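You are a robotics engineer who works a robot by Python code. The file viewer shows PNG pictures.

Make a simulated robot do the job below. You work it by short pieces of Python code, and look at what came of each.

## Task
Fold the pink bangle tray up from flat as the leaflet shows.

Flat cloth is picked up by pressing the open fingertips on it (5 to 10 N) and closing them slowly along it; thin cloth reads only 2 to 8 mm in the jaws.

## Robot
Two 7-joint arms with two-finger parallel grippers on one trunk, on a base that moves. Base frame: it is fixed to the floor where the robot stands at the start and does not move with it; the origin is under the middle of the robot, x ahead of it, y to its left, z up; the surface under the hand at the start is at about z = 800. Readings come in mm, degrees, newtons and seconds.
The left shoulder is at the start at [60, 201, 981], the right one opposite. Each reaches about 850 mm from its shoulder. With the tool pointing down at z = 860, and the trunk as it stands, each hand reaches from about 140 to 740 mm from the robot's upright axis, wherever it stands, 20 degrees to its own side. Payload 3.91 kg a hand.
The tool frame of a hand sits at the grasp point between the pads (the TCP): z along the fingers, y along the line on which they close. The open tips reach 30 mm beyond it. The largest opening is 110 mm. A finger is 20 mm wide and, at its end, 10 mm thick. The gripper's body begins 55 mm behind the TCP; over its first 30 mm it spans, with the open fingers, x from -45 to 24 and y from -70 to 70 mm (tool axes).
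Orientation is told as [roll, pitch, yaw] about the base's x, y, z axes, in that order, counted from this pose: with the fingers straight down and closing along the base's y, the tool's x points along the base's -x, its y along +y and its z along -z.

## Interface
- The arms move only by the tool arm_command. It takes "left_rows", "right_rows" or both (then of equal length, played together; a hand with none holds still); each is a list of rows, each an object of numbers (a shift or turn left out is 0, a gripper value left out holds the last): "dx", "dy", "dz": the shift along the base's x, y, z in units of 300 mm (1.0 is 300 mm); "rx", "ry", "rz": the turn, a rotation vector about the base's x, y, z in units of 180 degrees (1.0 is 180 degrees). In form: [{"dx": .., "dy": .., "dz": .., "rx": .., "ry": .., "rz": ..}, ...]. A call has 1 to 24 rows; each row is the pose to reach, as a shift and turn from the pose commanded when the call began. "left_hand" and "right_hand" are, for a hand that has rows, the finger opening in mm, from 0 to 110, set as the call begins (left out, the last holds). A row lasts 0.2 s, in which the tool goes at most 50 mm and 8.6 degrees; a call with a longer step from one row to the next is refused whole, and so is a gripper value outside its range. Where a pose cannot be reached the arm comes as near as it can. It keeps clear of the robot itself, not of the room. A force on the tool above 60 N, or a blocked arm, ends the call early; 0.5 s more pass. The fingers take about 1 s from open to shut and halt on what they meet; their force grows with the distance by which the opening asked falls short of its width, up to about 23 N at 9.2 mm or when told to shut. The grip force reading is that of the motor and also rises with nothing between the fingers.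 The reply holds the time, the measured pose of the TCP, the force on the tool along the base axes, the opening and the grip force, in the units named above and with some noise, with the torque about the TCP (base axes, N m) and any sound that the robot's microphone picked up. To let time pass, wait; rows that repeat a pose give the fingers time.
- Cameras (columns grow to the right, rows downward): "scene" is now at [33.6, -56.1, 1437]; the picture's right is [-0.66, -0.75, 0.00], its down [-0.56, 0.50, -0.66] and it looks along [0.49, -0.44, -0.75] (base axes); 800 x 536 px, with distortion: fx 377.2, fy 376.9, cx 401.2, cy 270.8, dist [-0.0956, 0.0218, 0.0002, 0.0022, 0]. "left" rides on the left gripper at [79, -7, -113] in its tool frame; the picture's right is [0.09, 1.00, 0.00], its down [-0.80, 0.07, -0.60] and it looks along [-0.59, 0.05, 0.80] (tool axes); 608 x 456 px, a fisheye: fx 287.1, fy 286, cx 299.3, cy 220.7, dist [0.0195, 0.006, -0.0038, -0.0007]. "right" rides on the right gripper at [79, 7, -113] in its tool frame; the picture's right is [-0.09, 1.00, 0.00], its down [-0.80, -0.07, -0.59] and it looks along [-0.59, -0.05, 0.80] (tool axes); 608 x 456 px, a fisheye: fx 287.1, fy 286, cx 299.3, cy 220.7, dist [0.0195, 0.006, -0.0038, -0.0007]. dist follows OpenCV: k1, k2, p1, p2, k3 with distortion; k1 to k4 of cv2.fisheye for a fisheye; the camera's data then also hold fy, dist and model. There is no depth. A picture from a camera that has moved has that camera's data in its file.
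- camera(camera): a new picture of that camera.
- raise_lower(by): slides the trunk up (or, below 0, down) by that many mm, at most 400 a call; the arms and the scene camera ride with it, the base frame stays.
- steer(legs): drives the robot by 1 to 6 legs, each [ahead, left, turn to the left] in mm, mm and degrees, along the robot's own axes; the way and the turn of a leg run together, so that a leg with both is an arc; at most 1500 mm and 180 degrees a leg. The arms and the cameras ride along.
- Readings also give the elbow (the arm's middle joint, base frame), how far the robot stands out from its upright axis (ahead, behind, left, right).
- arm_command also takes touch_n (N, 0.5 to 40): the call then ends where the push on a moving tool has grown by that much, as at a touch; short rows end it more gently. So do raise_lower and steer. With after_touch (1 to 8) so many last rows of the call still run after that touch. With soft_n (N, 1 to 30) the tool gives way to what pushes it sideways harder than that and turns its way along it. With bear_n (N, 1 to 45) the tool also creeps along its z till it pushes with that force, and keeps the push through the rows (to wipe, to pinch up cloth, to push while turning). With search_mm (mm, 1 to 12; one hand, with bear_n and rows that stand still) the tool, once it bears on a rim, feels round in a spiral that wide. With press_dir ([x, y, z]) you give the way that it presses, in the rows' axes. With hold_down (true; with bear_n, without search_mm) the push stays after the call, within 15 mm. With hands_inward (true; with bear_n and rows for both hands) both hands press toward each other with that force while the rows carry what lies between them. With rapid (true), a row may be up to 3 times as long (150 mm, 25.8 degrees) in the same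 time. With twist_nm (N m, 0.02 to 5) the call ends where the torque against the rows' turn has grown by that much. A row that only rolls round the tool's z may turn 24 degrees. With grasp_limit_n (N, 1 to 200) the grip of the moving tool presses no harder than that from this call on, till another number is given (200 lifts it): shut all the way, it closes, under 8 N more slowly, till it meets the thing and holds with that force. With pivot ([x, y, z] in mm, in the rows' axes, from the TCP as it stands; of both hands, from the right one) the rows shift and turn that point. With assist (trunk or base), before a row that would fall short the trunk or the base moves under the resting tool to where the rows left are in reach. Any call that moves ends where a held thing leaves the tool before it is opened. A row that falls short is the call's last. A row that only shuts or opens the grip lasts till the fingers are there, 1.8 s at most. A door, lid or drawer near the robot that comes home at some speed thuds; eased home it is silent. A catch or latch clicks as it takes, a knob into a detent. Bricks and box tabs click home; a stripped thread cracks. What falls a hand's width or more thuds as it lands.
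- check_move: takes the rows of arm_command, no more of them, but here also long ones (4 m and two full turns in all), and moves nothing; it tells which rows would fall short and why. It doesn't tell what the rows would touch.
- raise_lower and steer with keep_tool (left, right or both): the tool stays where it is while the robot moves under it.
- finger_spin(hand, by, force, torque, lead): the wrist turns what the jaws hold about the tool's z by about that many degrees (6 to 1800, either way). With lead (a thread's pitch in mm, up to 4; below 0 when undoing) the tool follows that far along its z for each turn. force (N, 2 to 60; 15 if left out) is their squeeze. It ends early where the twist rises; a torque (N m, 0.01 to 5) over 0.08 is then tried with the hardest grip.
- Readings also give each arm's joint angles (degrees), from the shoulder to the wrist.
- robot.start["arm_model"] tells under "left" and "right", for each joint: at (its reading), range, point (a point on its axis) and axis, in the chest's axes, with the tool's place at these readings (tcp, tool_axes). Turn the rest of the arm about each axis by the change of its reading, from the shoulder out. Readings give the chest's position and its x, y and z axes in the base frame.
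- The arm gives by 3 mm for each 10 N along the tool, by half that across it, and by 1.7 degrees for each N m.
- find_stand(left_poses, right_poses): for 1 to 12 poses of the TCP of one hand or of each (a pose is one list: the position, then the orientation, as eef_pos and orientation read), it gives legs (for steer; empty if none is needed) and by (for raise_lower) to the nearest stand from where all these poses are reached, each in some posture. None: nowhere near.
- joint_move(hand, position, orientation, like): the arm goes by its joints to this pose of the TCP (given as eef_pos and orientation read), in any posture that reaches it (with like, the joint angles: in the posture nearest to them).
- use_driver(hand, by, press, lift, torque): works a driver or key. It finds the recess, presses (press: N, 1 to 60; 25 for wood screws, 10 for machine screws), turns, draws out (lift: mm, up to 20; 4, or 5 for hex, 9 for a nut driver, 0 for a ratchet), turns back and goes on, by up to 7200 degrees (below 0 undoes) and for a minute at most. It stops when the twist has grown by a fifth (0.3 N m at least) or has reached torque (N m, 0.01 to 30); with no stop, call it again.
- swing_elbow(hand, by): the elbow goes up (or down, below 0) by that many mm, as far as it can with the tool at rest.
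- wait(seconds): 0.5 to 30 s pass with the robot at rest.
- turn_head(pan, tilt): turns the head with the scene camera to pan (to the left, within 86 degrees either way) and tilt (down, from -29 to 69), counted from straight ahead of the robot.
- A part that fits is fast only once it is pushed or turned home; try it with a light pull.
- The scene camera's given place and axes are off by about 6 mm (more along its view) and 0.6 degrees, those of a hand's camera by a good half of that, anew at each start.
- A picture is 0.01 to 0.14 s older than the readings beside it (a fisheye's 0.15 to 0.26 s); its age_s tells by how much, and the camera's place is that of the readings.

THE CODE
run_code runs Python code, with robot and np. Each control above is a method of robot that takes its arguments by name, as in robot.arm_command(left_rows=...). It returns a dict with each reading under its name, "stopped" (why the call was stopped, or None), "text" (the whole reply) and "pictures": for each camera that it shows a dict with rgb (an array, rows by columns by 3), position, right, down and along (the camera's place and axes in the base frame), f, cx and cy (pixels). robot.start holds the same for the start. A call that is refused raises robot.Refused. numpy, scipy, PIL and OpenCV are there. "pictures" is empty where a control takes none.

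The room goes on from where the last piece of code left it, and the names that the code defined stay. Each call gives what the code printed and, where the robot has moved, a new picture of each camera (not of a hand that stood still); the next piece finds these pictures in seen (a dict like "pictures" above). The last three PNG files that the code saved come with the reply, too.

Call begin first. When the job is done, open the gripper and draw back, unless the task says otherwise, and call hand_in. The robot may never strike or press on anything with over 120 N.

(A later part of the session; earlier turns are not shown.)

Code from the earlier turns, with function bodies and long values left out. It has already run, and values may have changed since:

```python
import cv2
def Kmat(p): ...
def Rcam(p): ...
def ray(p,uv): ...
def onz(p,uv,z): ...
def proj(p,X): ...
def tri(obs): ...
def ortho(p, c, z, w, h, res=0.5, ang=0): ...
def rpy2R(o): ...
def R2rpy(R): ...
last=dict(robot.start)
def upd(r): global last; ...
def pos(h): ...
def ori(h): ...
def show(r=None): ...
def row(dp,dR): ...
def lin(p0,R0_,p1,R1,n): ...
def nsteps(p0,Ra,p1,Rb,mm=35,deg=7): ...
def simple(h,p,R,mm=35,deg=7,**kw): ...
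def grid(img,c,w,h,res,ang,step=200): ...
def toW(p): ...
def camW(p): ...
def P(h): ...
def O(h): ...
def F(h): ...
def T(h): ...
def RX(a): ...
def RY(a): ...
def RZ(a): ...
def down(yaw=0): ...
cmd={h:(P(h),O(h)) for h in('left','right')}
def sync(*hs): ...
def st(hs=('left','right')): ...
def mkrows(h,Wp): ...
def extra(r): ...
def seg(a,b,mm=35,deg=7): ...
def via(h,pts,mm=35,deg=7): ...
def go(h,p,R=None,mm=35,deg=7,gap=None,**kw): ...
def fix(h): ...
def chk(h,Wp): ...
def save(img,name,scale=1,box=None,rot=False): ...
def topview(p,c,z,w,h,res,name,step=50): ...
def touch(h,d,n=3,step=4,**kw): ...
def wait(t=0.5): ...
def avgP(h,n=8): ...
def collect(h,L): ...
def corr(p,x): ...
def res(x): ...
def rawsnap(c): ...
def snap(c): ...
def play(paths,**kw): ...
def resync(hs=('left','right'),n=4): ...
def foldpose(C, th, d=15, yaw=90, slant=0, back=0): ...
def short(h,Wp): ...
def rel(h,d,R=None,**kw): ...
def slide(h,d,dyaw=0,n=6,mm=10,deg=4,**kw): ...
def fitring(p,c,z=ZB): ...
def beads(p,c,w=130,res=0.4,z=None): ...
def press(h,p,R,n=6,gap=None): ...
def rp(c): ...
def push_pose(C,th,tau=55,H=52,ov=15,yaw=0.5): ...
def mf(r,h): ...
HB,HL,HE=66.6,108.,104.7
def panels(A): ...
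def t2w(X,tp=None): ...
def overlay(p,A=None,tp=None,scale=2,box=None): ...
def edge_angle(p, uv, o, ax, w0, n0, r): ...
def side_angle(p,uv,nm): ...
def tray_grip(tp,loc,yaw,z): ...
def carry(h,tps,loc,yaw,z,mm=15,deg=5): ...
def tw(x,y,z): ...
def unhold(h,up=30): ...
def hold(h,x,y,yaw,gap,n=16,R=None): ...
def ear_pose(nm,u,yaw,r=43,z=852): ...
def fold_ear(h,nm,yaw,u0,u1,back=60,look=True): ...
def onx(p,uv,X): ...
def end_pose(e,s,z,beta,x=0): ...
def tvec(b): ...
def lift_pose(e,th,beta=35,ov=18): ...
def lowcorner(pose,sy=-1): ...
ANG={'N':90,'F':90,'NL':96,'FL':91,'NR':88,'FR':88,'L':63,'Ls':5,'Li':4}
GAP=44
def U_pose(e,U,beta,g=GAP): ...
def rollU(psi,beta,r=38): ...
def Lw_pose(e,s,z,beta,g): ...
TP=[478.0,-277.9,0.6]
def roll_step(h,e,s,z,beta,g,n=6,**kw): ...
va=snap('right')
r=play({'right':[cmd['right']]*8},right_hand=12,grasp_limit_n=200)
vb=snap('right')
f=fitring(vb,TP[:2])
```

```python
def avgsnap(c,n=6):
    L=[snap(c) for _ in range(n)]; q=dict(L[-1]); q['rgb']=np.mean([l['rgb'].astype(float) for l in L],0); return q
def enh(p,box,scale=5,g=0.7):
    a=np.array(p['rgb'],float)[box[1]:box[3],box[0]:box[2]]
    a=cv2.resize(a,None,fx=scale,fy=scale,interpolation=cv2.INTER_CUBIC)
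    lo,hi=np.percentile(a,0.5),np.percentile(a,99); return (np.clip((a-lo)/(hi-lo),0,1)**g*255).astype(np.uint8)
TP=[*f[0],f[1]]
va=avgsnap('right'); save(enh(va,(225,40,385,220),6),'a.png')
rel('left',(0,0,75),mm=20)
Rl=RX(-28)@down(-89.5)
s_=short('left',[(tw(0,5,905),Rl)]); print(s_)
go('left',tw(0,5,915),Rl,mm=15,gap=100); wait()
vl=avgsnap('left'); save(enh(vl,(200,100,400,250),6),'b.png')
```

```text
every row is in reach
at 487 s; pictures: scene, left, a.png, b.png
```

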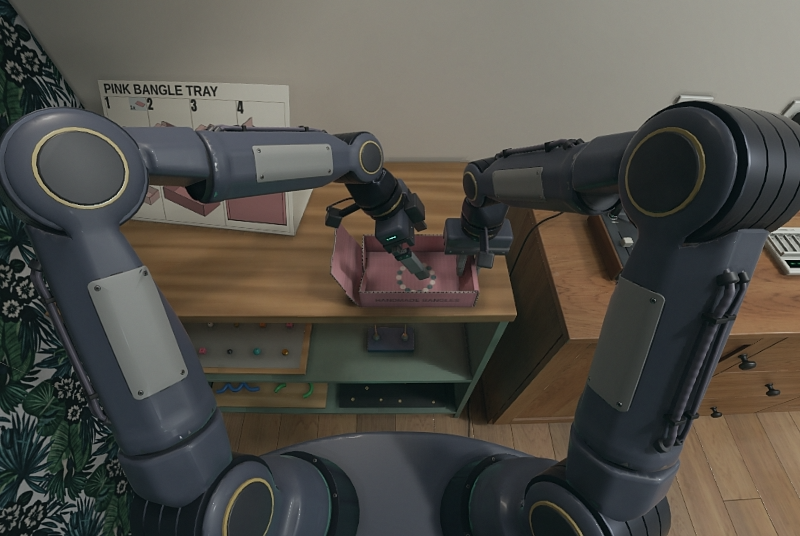

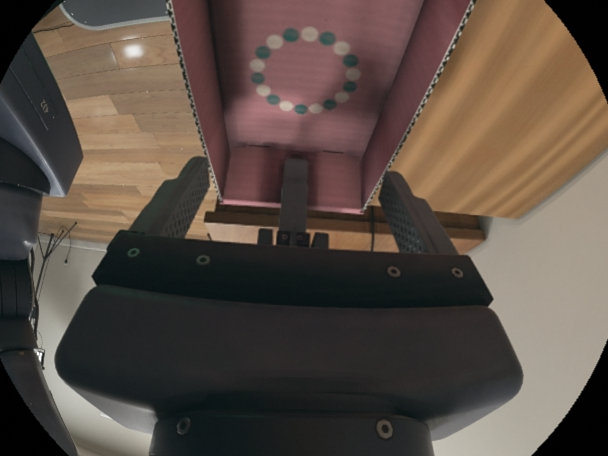

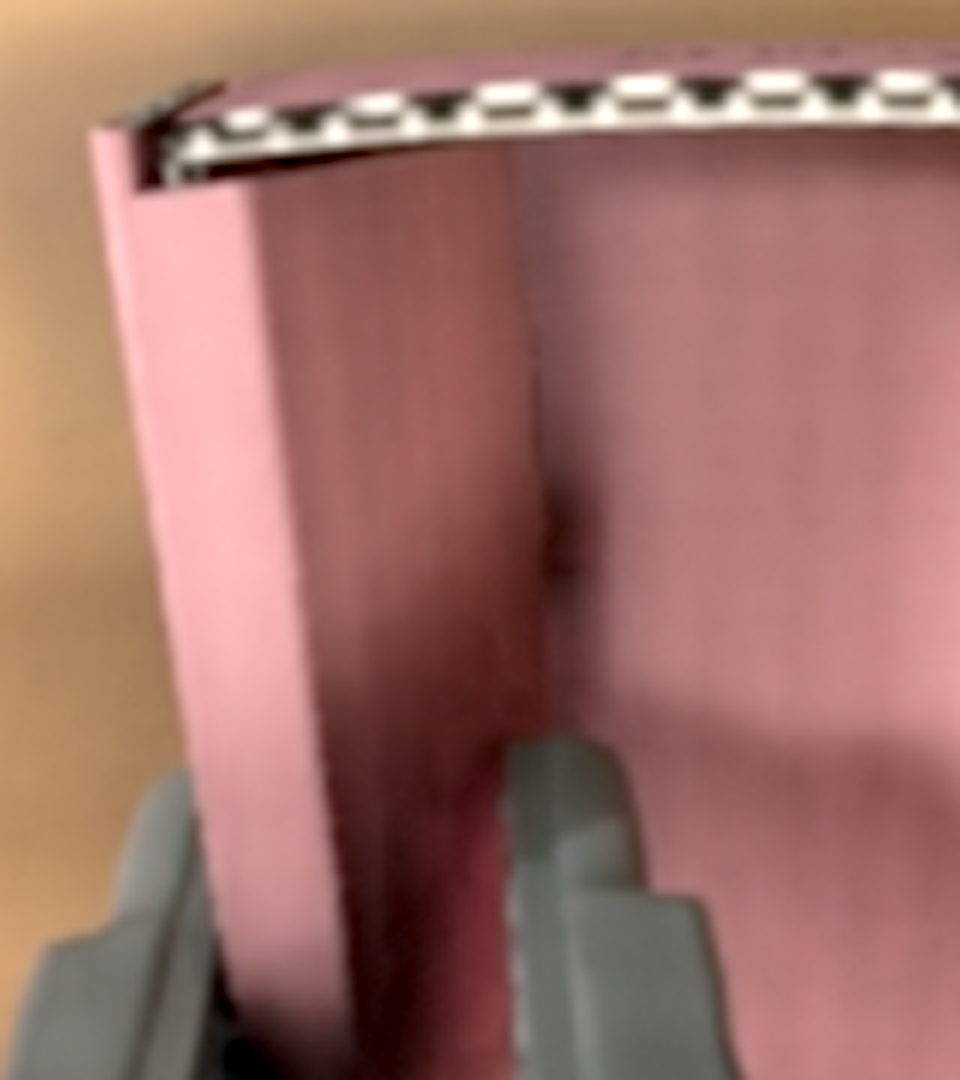

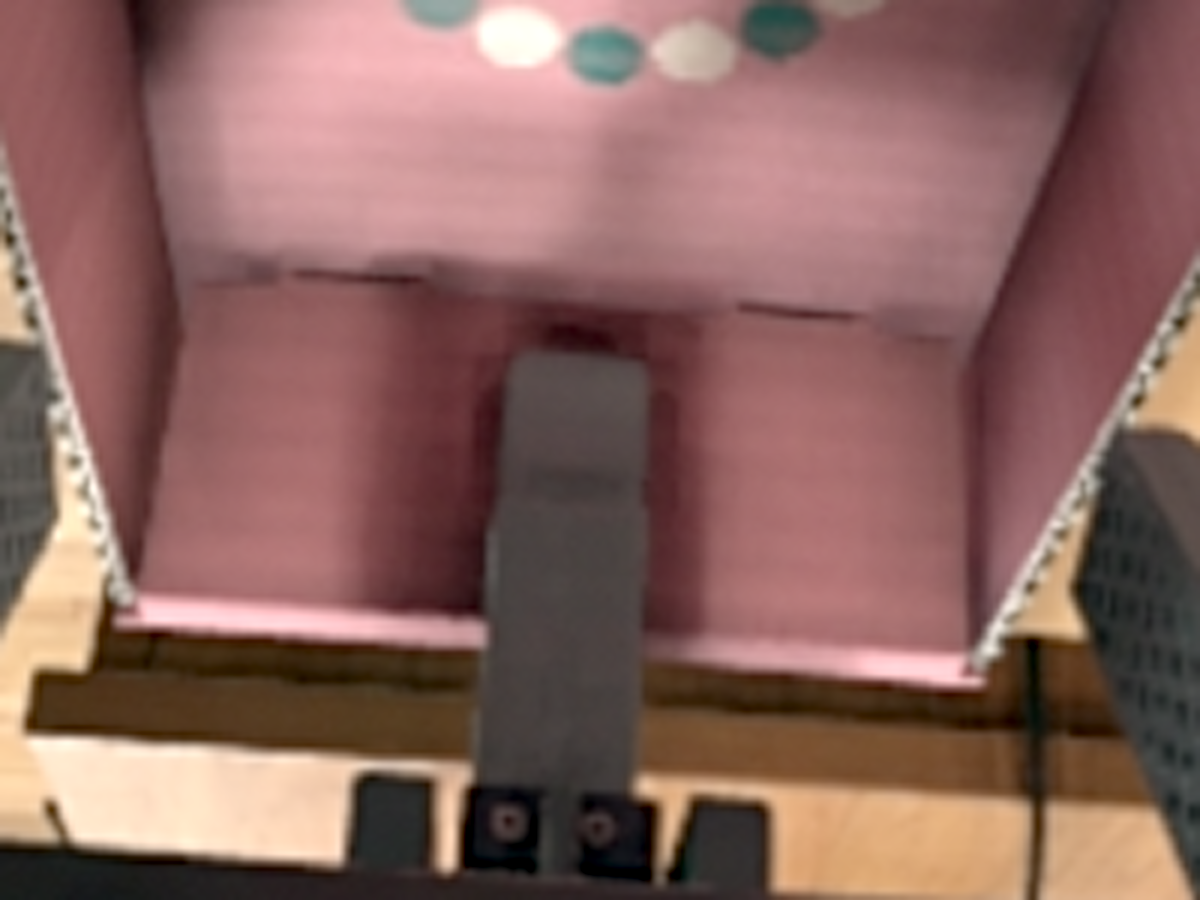

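```python
def w2t(X): return (np.array(X,float)-[TP[0],TP[1],801.4])@RZ(TP[2])
def sz_line(p,uv,e='R'):
    # plane through an edge parallel to the tray's x: returns point & direction in (s,z)
    o=w2t(p['position']); d=ray(p,uv)[0]@RZ(TP[2]); sy=1 if e=='L' else -1
    return np.array([HL-sy*o[1],o[2]]),np.array([-sy*d[1],d[2]])
def meet(a,b):
    t=np.linalg.solve(np.c_[a[1],-b[1]],b[0]-a[0]); return a[0]+t[0]*a[1]
print(fitring(vl,TP[:2]),fitring(va,TP[:2]),TP)
R_=lambda x,y:(225+x/6-.5,40+y/6-.5); L_=lambda x,y:(200+x/6-.5,100+y/6-.5)
print('flap lower edge',meet(sz_line(va,R_(520,220)),sz_line(vl,L_(230,283))),meet(sz_line(va,R_(548,680)),sz_line(vl,L_(680,312))))
print('spine inner top',meet(sz_line(va,R_(265,300)),sz_line(vl,L_(300,606))))
print('spine outer top',meet(sz_line(va,R_(120,300)),sz_line(vl,L_(300,637))))
print('tab tip',w2t(onz(vl,[L_(350,258),L_(800,298)],802.9)))
print('TCP',w2t(P('right')))
```

```text
(array([ 477.5, -280.4]), np.float64(0.2591125757982564), 13, np.float64(0.8272239231174225)) (array([ 476.1, -281.1]), np.float64(0.13819253745846447), 12, np.float64(0.609839354601057)) [np.float64(476.0938628096973), np.float64(-281.1216316389551), np.float64(0.17166477137832264)]
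flap lower edge [24.5  4.5] [24.4  3.9]
spine inner top [ 6.8 52.5]
spine outer top [-1.8 53.2]
tab tip [[-34.7 -79.3   1.5]
 [ 36.3 -80.1   1.5]]
TCP [  2.  -97.3  48.9]
at 487 s; pictures: none, as the robot has not moved
```

```python
TP=[476.8,-280.8,0.2]
cmd['right']=(cmd['right'][0]+[-0.6,1.3,1.5],cmd['right'][1])
roll_step('right','R',-1.5,13,1.5,26)
roll_step('right','R',-1.5,7,1.5,30)
r=roll_step('right','R',-1.5,3.5,1.5,30)
wait(); st('right'); print(w2t(P('right')))
va=avgsnap('right',3); vl=avgsnap('left',3)
save(np.hstack([enh(va,(225,40,385,220),5),enh(vl,(200,100,400,250),6)]),'a.png')
```

```text
(-1.5, 13, 1.5, 26) [ 0.2 -1.4  0.1] F [-0.1  0.1  0.5] gap 24.5 g 1.5 other [ 0.   0.4 -0.1]
(-1.5, 7, 1.5, 30) [ 0.3 -2.3 -0.9] F [0.3 0.  1. ] gap 30.5 g 0.4 other [ 0.7 -0.8 -0.4]
(-1.5, 3.5, 1.5, 30) [-0.1 -2.7 -1.3] F [-0.  -0.7  0.7] gap 30.5 g 1.4 other [ 0.2 -0.1 -0.5]
R p [ 477.  -378.8  834. ] err [-0.1 -2.7 -1.3] rpy [1.4 0.  0.6] F [ 0.  -0.6  1.2] T*100 [-2.2  0.2 -1. ] gap 30.5 g 0.9 J [-22  40 -14  99 -13  46  19]
[ -0.1 -98.   32.6]
at 495 s; pictures: scene, right, a.png
```

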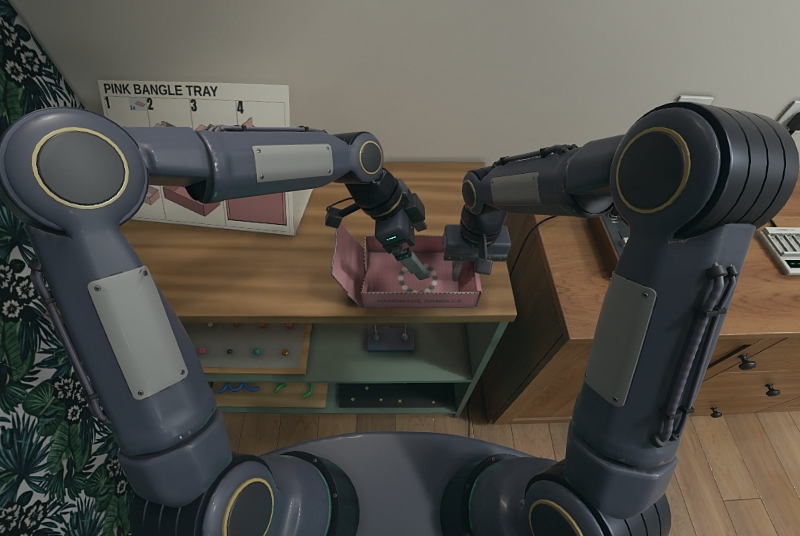

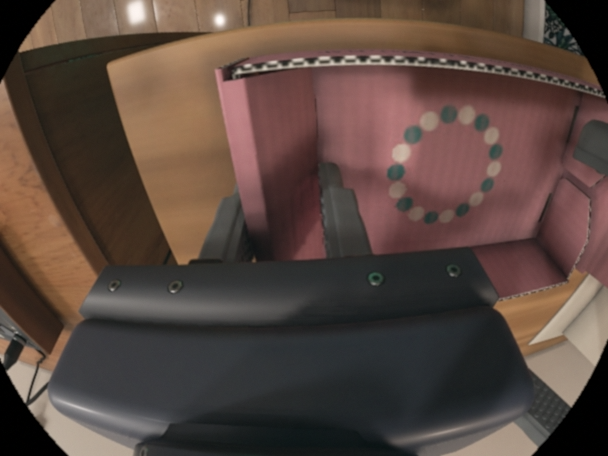

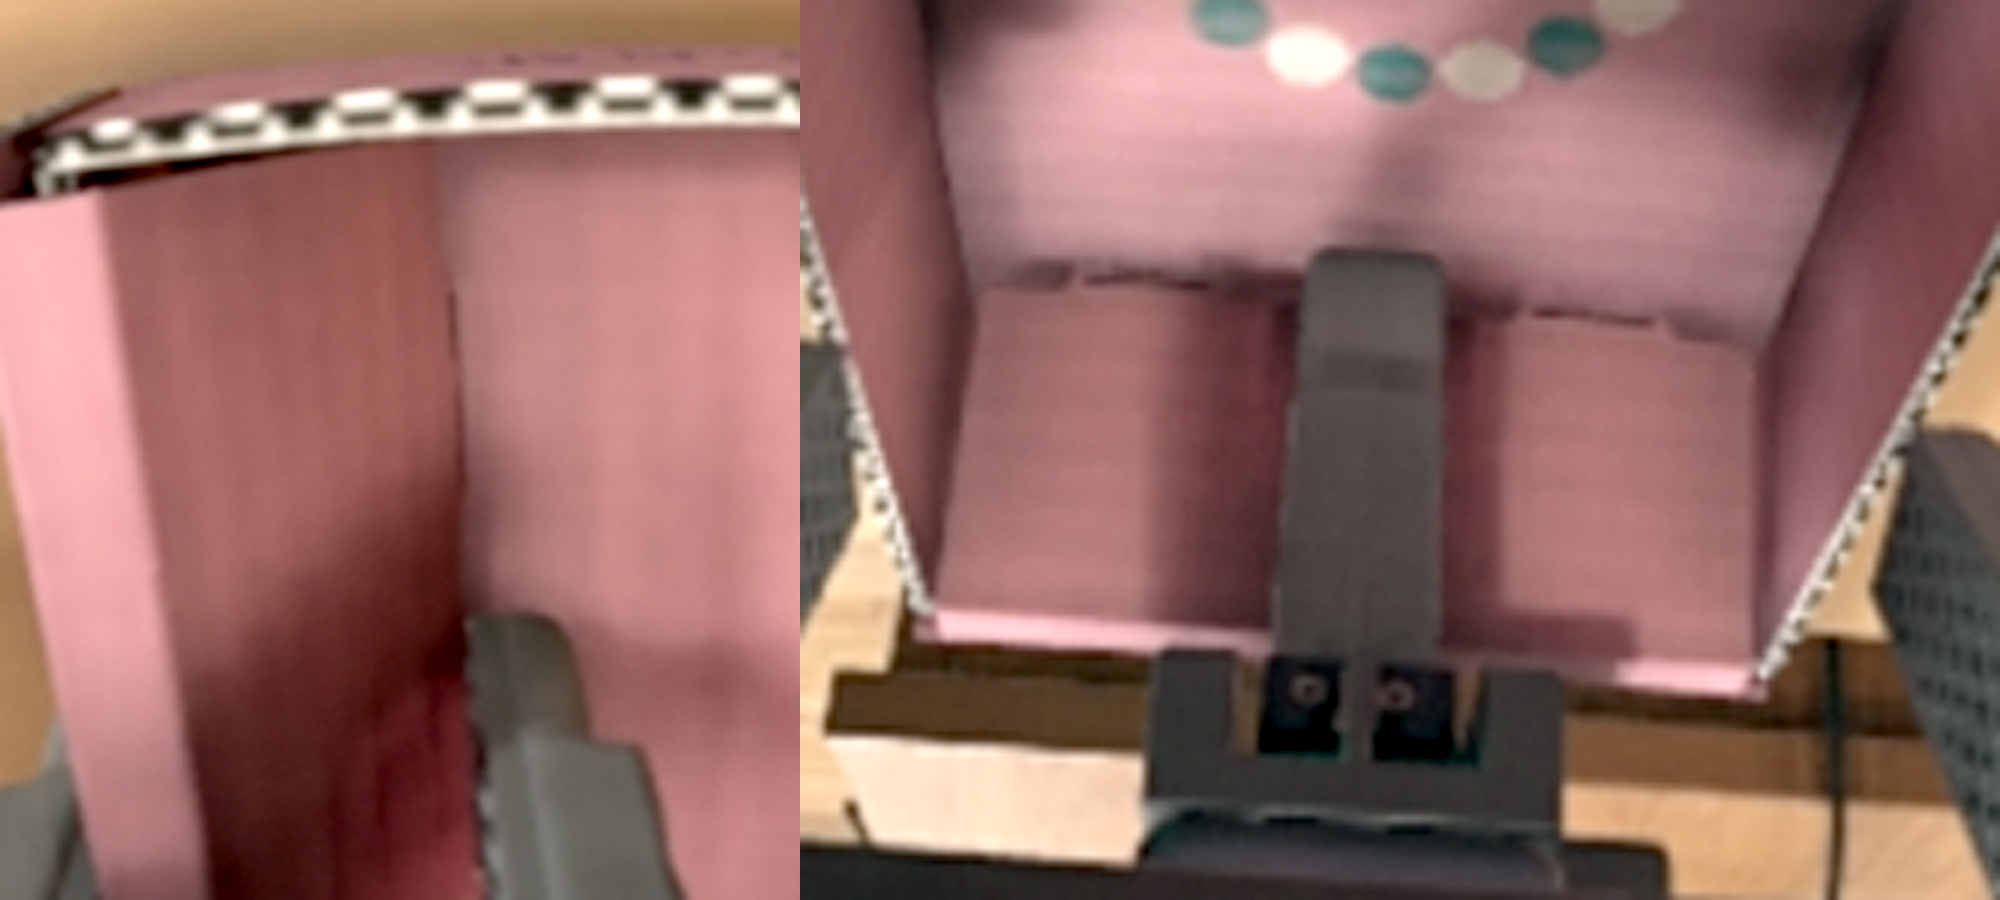

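```python
rel('right',(0,0,0.5))
for g in (24,18,12,4):
    r=play({'right':[cmd['right']]*6},right_hand=g); wait(0.5)
    print(g,'gap',last['right_finger_gap'],'g',last['right_gripper_force'],'F',F('right'),'T',T('right')*100)
va=avgsnap('right',3); vl=avgsnap('left',3)
save(np.hstack([enh(va,(225,40,385,220),5),enh(vl,(200,100,400,250),6)]),'a.png')
```

```text
24 gap 25.4 g 2.4 F [-0.4  0.5  0.6] T [-4.7  3.5  1. ]
18 gap 21.9 g 7.7 F [-0.2  0.6 -0.2] T [11.5 -1.8 -2. ]
12 gap 17.2 g 12.5 F [-0.1 -0.4  0. ] T [ 2.6 -1.1  1. ]
4 gap 10.0 g 13.6 F [-0.8  0.2  0. ] T [-3.7 -1.5 -1. ]
at 505 s; pictures: scene, right, a.png
```

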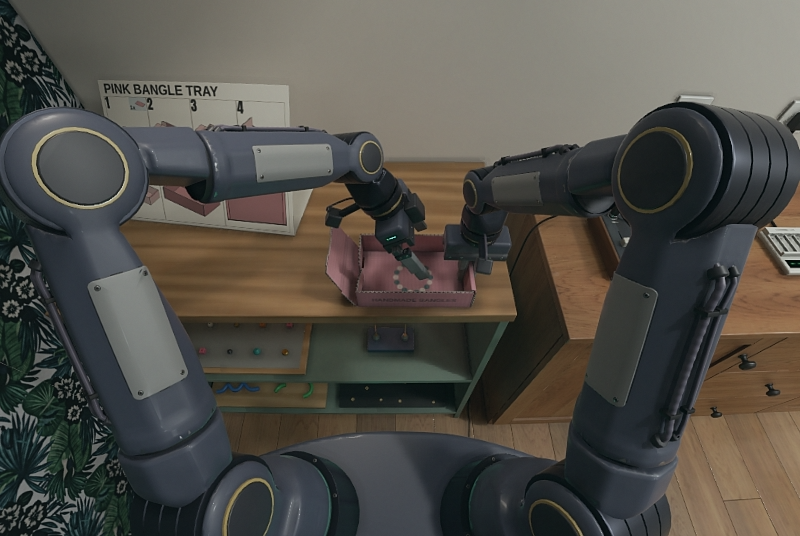

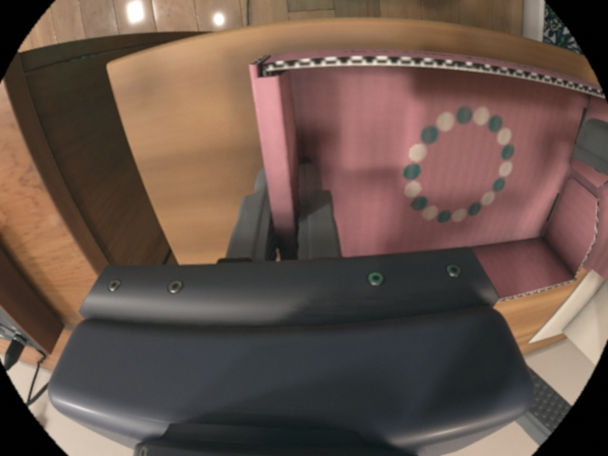

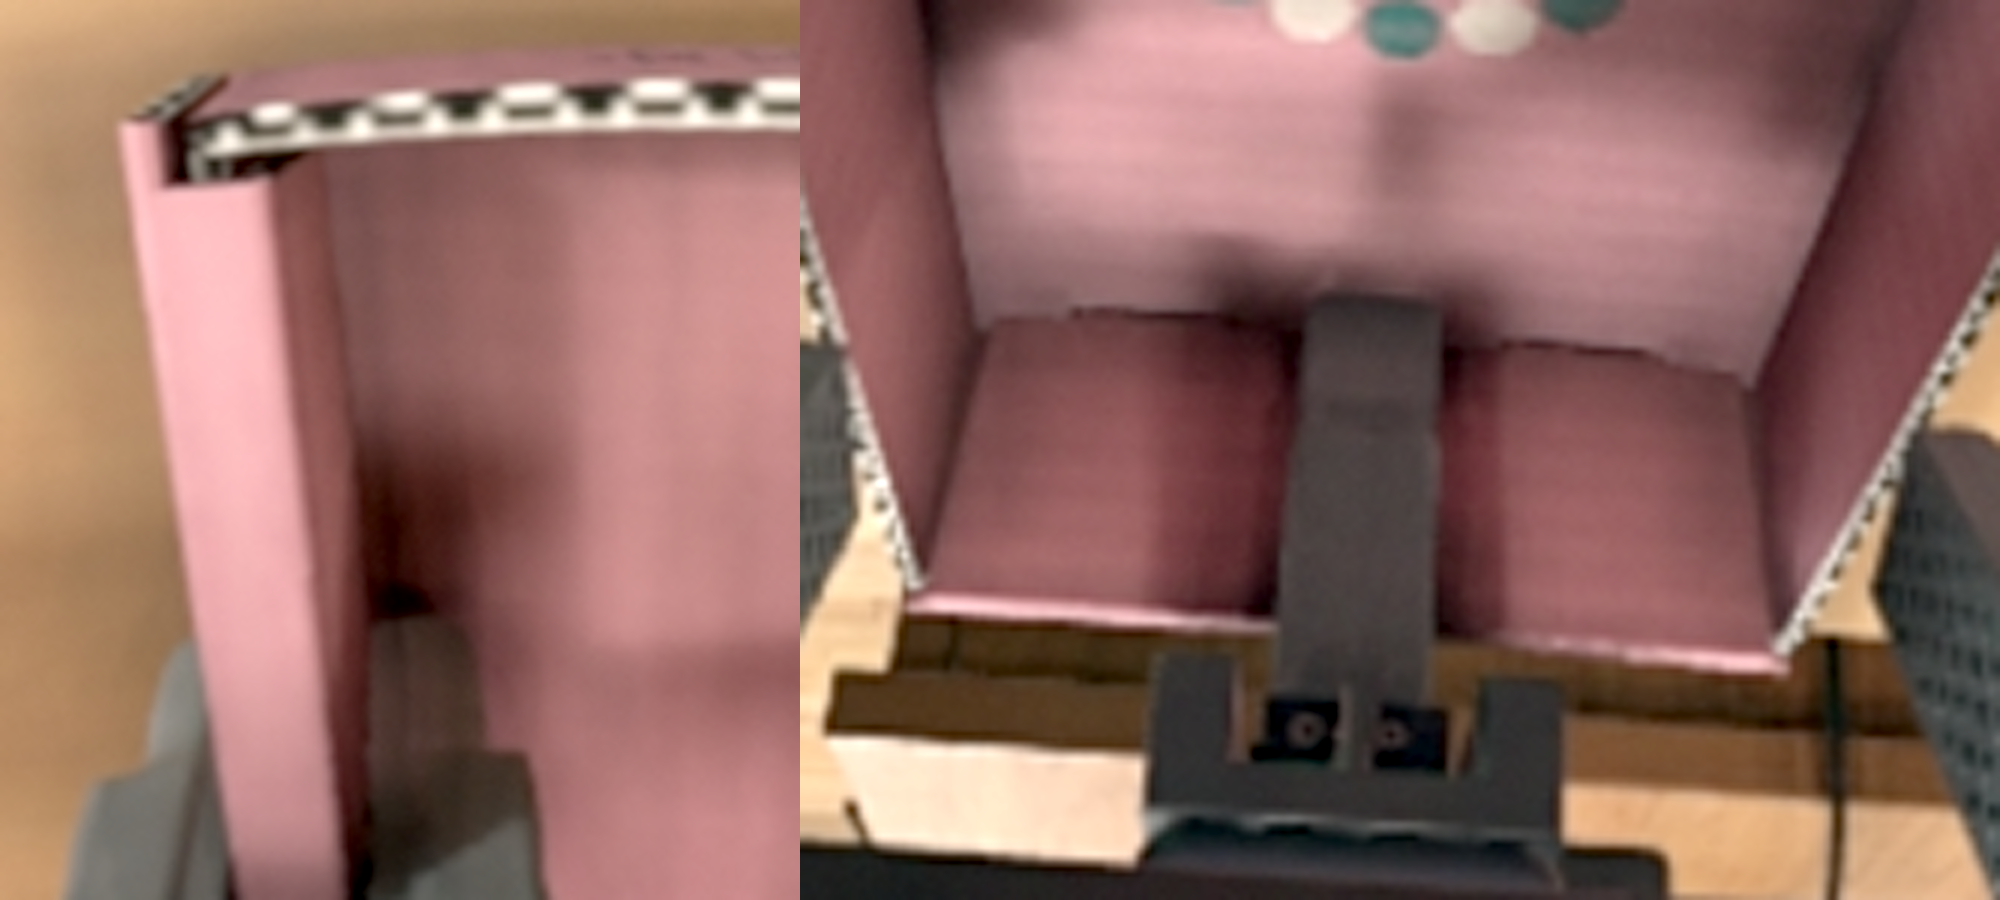

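```python
r=play({'right':[cmd['right']]*8},right_hand=0); print(r['text']); r=wait(1)
print('gap',last['right_finger_gap'],'g',last['right_gripper_force'],'F',F('right'),'T',T('right')*100)
va=avgsnap('right',3); vl=avgsnap('left',3)
save(np.hstack([enh(va,(225,40,385,220),5),enh(vl,(200,100,400,250),6)]),'a.png')
```

```text
t: 506.6
left_eef_pos: [337.8, -433.0, 914.4]
left_orientation: [-0.1, -27.9, -111.4]
left_ft_force: [-1.0, -0.7, 0.5]
left_mean force: [-0.04, -0.04, 0.23]
left_ft_torque: [0.02, 0.01, 0.0]
left_finger_gap: 99.9
left_gripper_force: 0.0
left_joint angles: [-7.0, 39.0, 20.9, 93.8, -8.3, 46.0, -60.6]
left_elbow: [259.7, -89.0, 1237.7]
right_eef_pos: [301.3, -529.8, 834.6]
right_orientation: [1.5, 0.1, -21.7]
right_ft_force: [-0.6, -0.9, -0.8]
right_mean force: [0.06, 0.11, 0.04]
right_ft_torque: [-0.02, 0.03, 0.05]
right_finger_gap: 9.2
right_gripper_force: 20.4
right_joint angles: [-21.8, 39.5, -14.0, 99.1, -13.0, 46.4, 19.4]
right_elbow: [67.2, -530.6, 1253.8]
right joints allow a turn about the tool's z of: [210.0, -220.0]
trunk travel left (down, up): [-425.0, 165.0]
robot x, y, heading: [-88.6, -236.8, -22.1]
stands out: [538.0, 287.0, 340.0, 293.0]
chest position: [-87.5, -232.1, 980.4]
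chest axes: [[0.9258, -0.378, -0.0022], [0.378, 0.9258, 0.0], [0.0021, -0.0009, 1.0]]
head pan, tilt: [0.1, 55.0]
gap 9.2 g 20.6 F [ 0.3 -0.2  0.5] T [-6.3 -0.4  0. ]
at 508 s; pictures: scene, a.png
```

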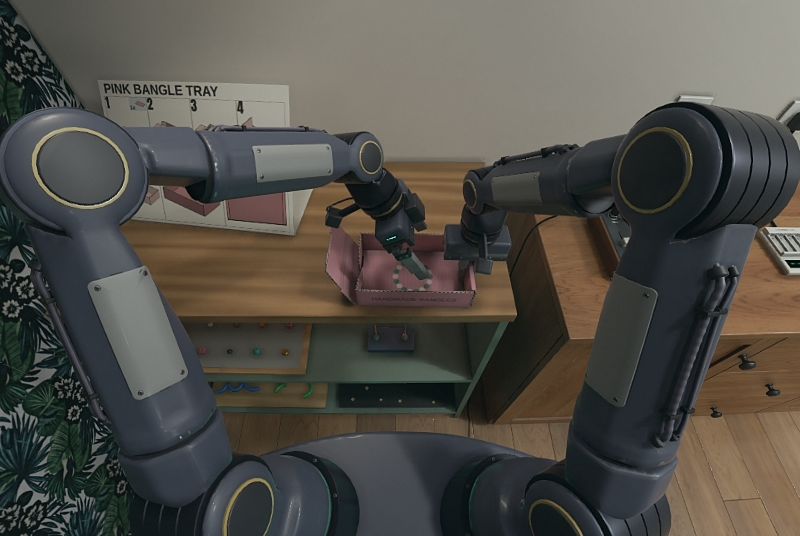

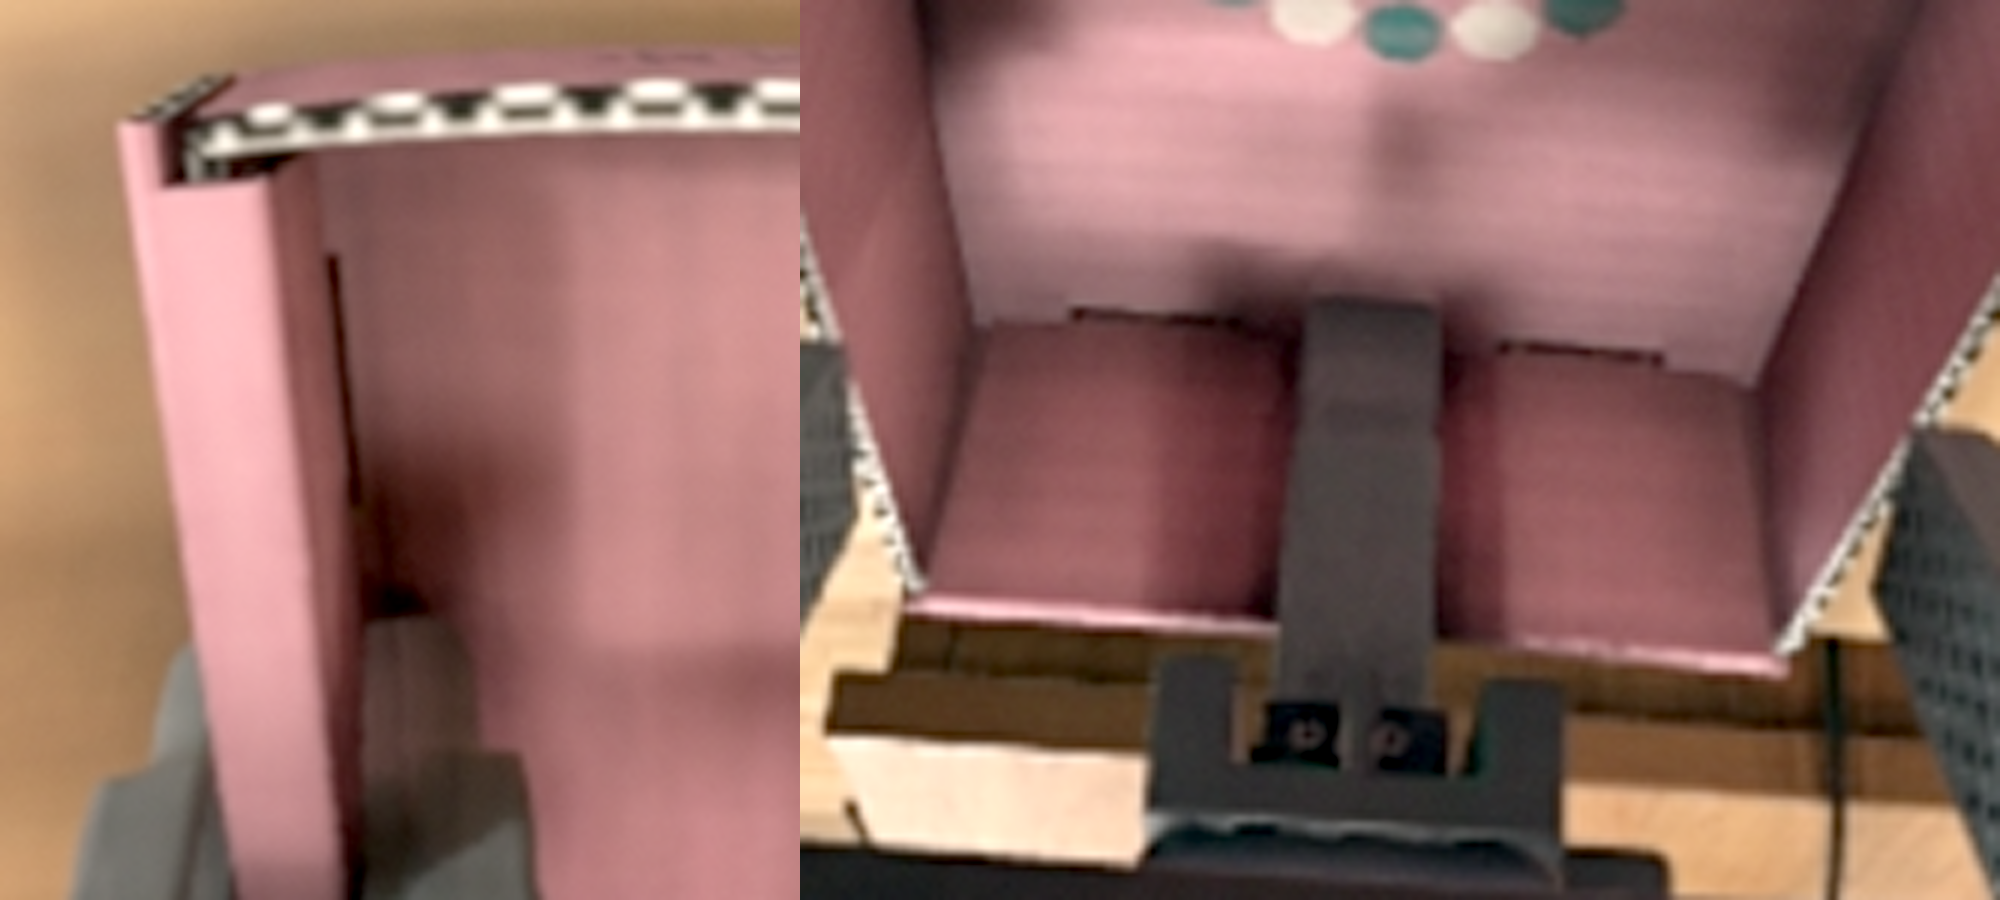

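```python
print([k for k in last if not k.startswith(('left','right'))])
for g in (13,18,26):
    r=play({'right':[cmd['right']]*4},right_hand=g); wait(0.5)
    print(g,'gap',last['right_finger_gap'],'g',last['right_gripper_force'],'F',F('right'),'T',T('right')*100)
wait(2)
va=avgsnap('right',3); vl=avgsnap('left',3)
save(np.hstack([enh(va,(225,40,385,220),5),enh(vl,(200,100,400,250),6)]),'a.png')
```

```text
['stopped', 'text', 't', 'trunk travel left (down, up)', 'robot x, y, heading', 'stands out', 'chest position', 'chest axes', 'head pan, tilt', 'pictures', 'arm_model', 'stopped in row 12 (right hand)', 'stopped in row 11 (right hand)', 'stopped in row 11 (left hand)', 'stopped in row 7 (left hand)', 'stopped in row 13 (right hand)', 'stopped in row 8 (left hand)', 'stopped in row 9 (left hand)', 'stopped in row 6 (left hand)', 'stopped in row 8 (right hand)', 'stopped in row 6 (right hand)', 'stopped in row 7 (right hand)']
13 gap 12.9 g 0.0 F [ 0.1 -0.4  0.3] T [ 1.3 -0.6  2. ]
18 gap 17.8 g 0.0 F [0.2 0.6 0.6] T [-0.9 -0.4  1. ]
26 gap 26.0 g 0.1 F [ 0.1 -0.5  0.2] T [-0.2 -2.2  1. ]
at 515 s; pictures: scene, right, a.png
```

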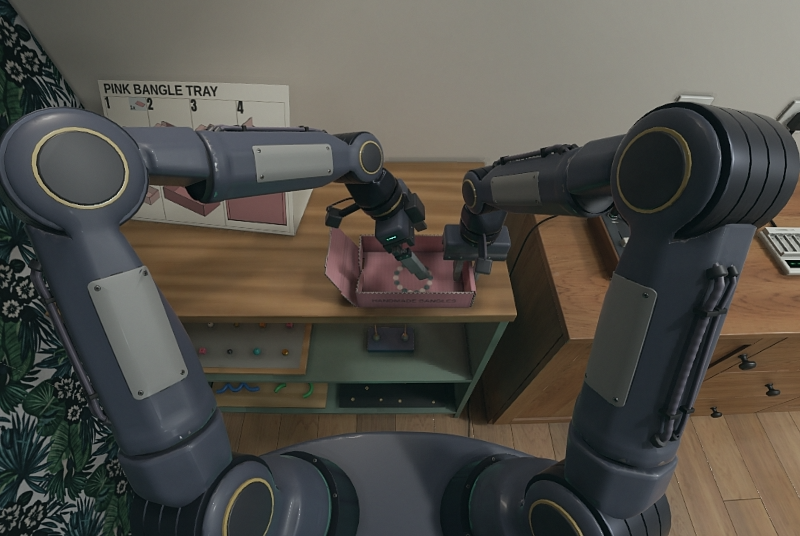

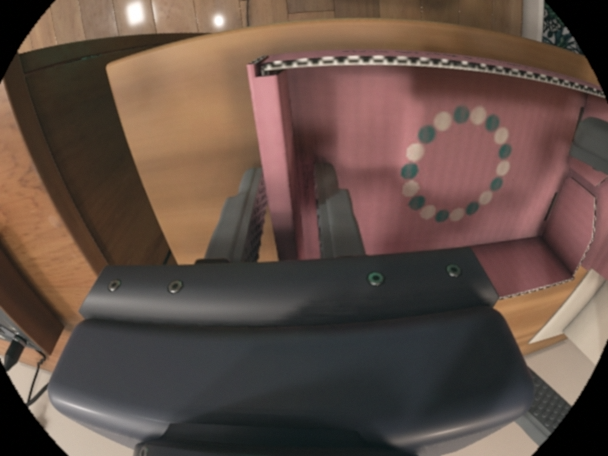

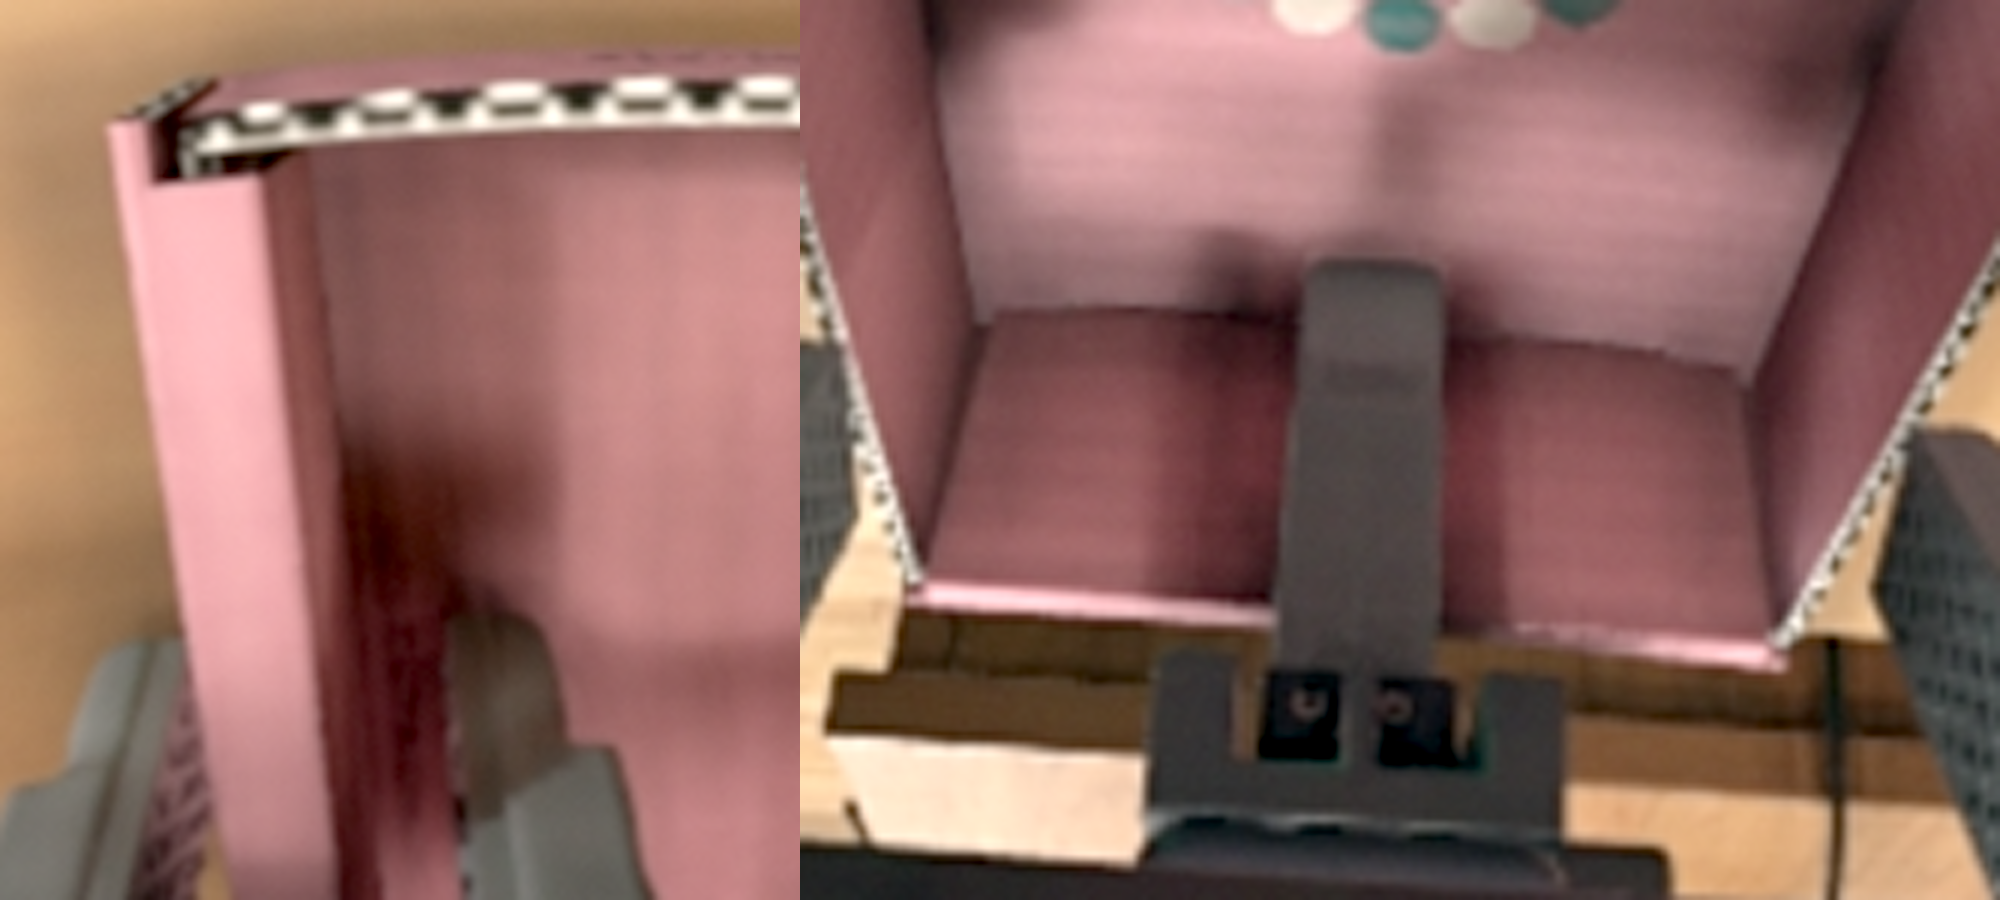

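```python
rel('right',(0,0,95),mm=15)
go('left',cmd['left'][0]+[0,20,70]); go('left',tw(0,230,980),down(0),gap=GAP); wait(); sync('left')
ANG.update(R=89,Rs=92,Ri=88,NR=90,FR=90)
go('right',tw(0,-40,930),down(90),gap=76); wait(); sync('right'); go('right',tw(0,-40,900)); wait()
v=snap('right'); f=fitring(v,(477,-272)); print(f); TP=[*f[0],f[1]]
hold('right',0,-40,90,76,n=18); wait(); v=snap('right'); f=fitring(v,TP[:2]); print(f); st()
path=[U_pose('L',(-75,110),20),U_pose('L',(-62,86),20)]+[U_pose('L',rollU(p_,20),20) for p_ in range(0,91,15)]+[Lw_pose('L',-3,30,10,44),Lw_pose('L',-3,20,0,44),Lw_pose('L',-2,4,0,30)]
print(short('left',path))
go('left',*U_pose('L',(-75,110),20),mm=20); wait(); st('left')
vl=snap('left'); print(fitring(vl,TP[:2]))
save(np.hstack([overlay(v,ANG,box=(50,0,550,300),scale=1.8),overlay(vl,ANG,box=(50,0,450,300),scale=1.8)]),'a.png')
```

```text
(array([ 475.4, -274.4]), np.float64(0.1170242989542643), 9, np.float64(0.634854289760014))
  >> stopped in row 5 (right hand): the force on the tool changed by as much as was asked; the commanded pose now lies on the row's line, as far along as the tool got
(array([ 475.9, -272.4]), np.float64(-0.5371380983461285), 8, np.float64(27.233503273132527))
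L p [473.5 -51.8 976.9] err [-0.4  0.2 -0.1] rpy [0.4 0.  0.2] F [ 0.1 -0.4  0.4] T*100 [-1.3  0.6  0. ] gap 44.5 g 0.0 J [-15  22  -6  91 -19  71  16]
R p [ 478.3 -313.6  832.3] err [ 0.1 -0.1 -0.5] rpy [ 0.  -0.1 90.1] F [-2.3 -2.1 18.6] T*100 [-3.6 11.5  1. ] gap 75.3 g 0.1 J [-16  44   4  95 -28  51 -50]
every row is in reach
L p [473.4 -54.3 929.6] err [-1.5  1.4 -0.8] rpy [-19.9  -0.2  -0. ] F [-0.7 -0.1  0.5] T*100 [-1.1  2.8 -1. ] gap 44.5 g 0.1 J [ 0 24 -2 96  1 60 -2]
None
at 533 s; pictures: scene, right, left, a.png
```

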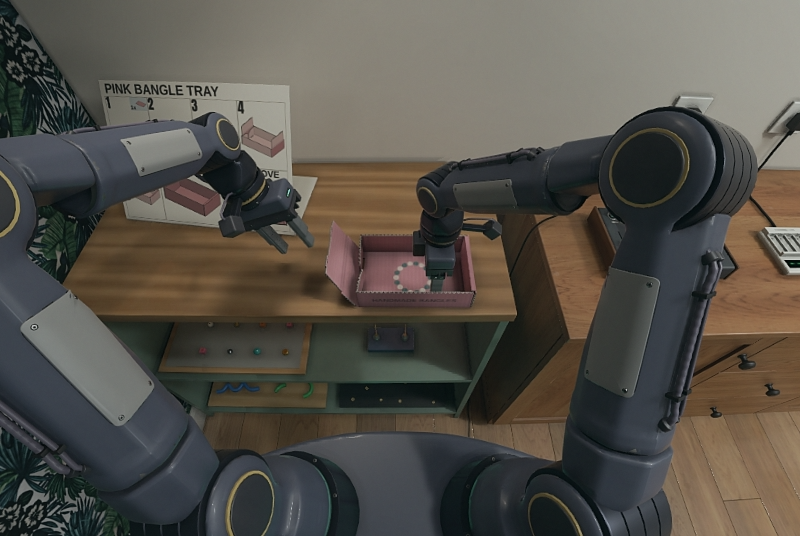

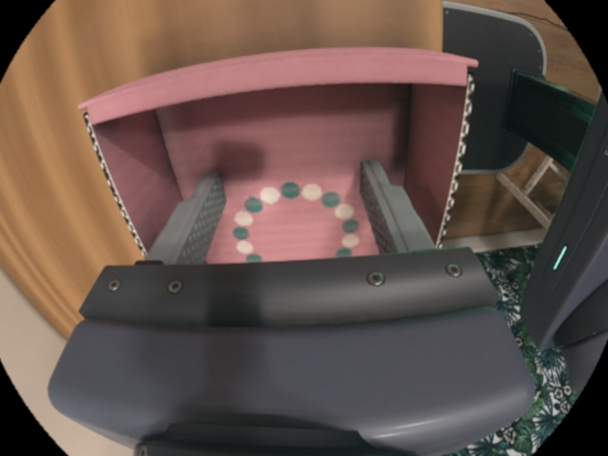

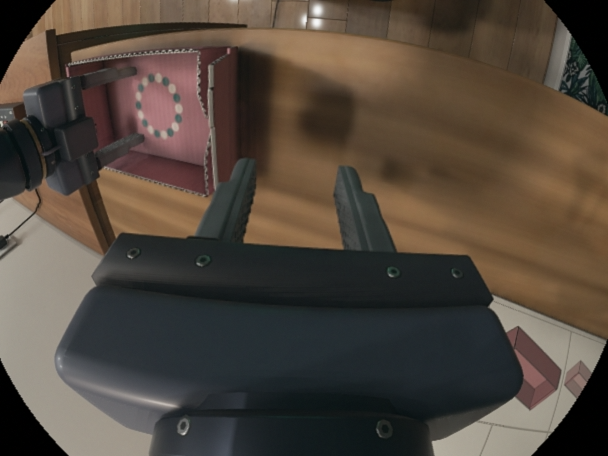

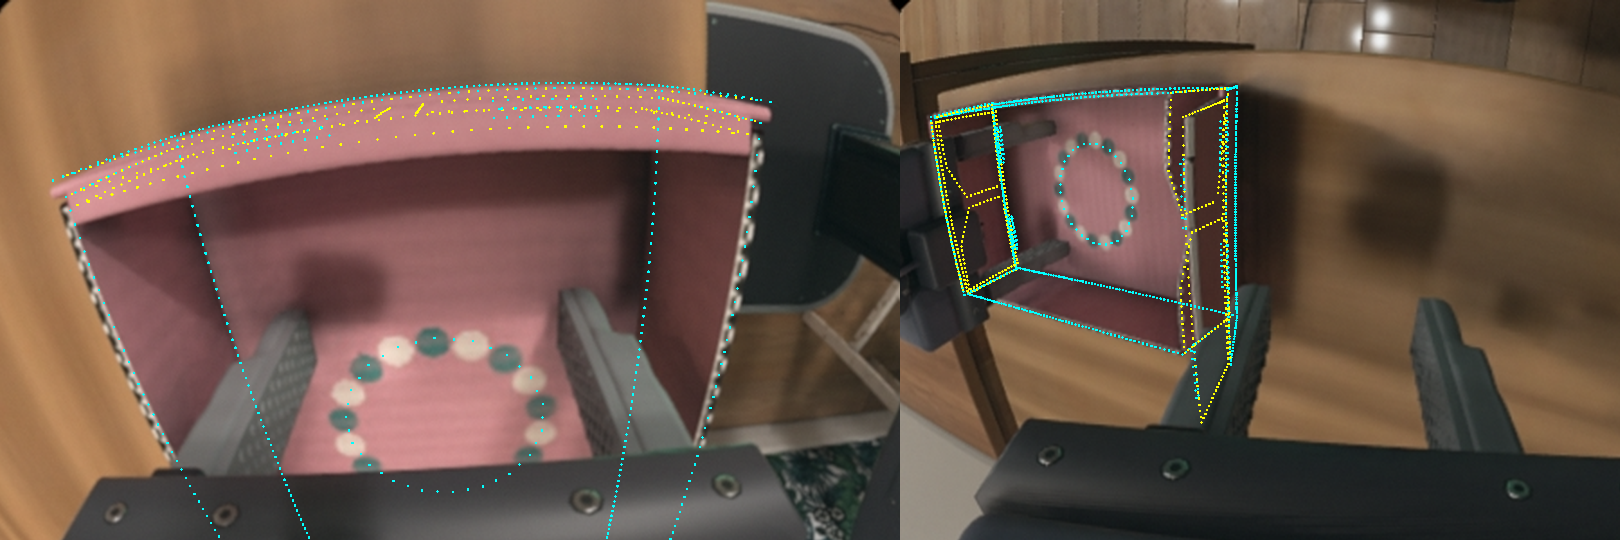

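```python
TP=[475.8,-273.2,0.1]
cmd['left']=(cmd['left'][0]+[-0.8,0.8,-0.4],cmd['left'][1])
go('left',*U_pose('L',(-62,86),20),mm=10); st('left')
Wp=via('left',[U_pose('L',rollU(0,20,35),20)],mm=5)+[U_pose('L',rollU(p_,20),20) for p_ in range(10,41,5)]
r=play({'left':Wp+[Wp[-1]]*3}); st('left'); print(mf(r,'left'))
Wp=[U_pose('L',rollU(p_,20),20) for p_ in range(45,76,5)]
r=play({'left':Wp+[Wp[-1]]*3}); st('left'); print(mf(r,'left')); va=snap('left')
for a,b in((75,90),(90,100),(100,112)):
    Wp=[U_pose('L',rollU(p_,20),20) for p_ in np.linspace(a,b,6)[1:]]
    r=play({'left':Wp+[Wp[-1]]*3}); print(b,P('left'),P('left')-cmd['left'][0],mf(r,'left'),F('right'))
    if r['bad'] or np.linalg.norm(mf(r,'left'))>7: break
vb=snap('left')
save(np.hstack([overlay(va,{**ANG,'L':90,'Ls':38,'Li':37},box=(50,0,400,300),scale=2.4),overlay(vb,{**ANG,'L':90,'Ls':b/2,'Li':b/2},box=(50,0,400,300),scale=2.4)]),'a.png')
```

```text
>> heard: click, click
L p [474.6 -66.1 908.6] err [-0.8  1.5  2.2] rpy [-19.9  -0.1   0. ] F [0.4 0.6 0. ] T*100 [-0.4  0.9  3. ] gap 44.5 g 0.1 J [-1 26 -2 97  1 56 -2]
L p [ 477.2 -152.9  912.4] err [1.6 0.7 1.4] rpy [-19.7  -0.2   0.1] F [ 0.9  3.1 -1. ] T*100 [ 6.7 -0.5  5. ] gap 43.8 g 0.1 J [-11  30  -1  97   0  53  11]
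[ 0.7  2.9 -0.4]
L p [ 477.  -168.5  894. ] err [1.4 1.3 3.7] rpy [-20.2  -0.2   0.1] F [ 1.3 -0.6  1. ] T*100 [-9.6 -2.8  7. ] gap 44.5 g 0.6 J [-12  33   0  98   0  49  12]
[1.5 0.2 2.3]
90 [ 475.7 -171.2  884.9] [0.  1.  3.9] [-0.4 -1.1  2.7] [-3.3 -0.3 18.6]
100 [ 477.3 -172.7  878.6] [ 1.7 -0.1  4. ] [-0.3 -1.1  2.5] [-2.5 -0.7 18.2]
112 [ 477.8 -172.2  869.5] [ 2.2 -0.4  2.7] [-1.4 -0.6  2.1] [-2.8 -0.3 17.9]
at 546 s; pictures: scene, left, a.png
```

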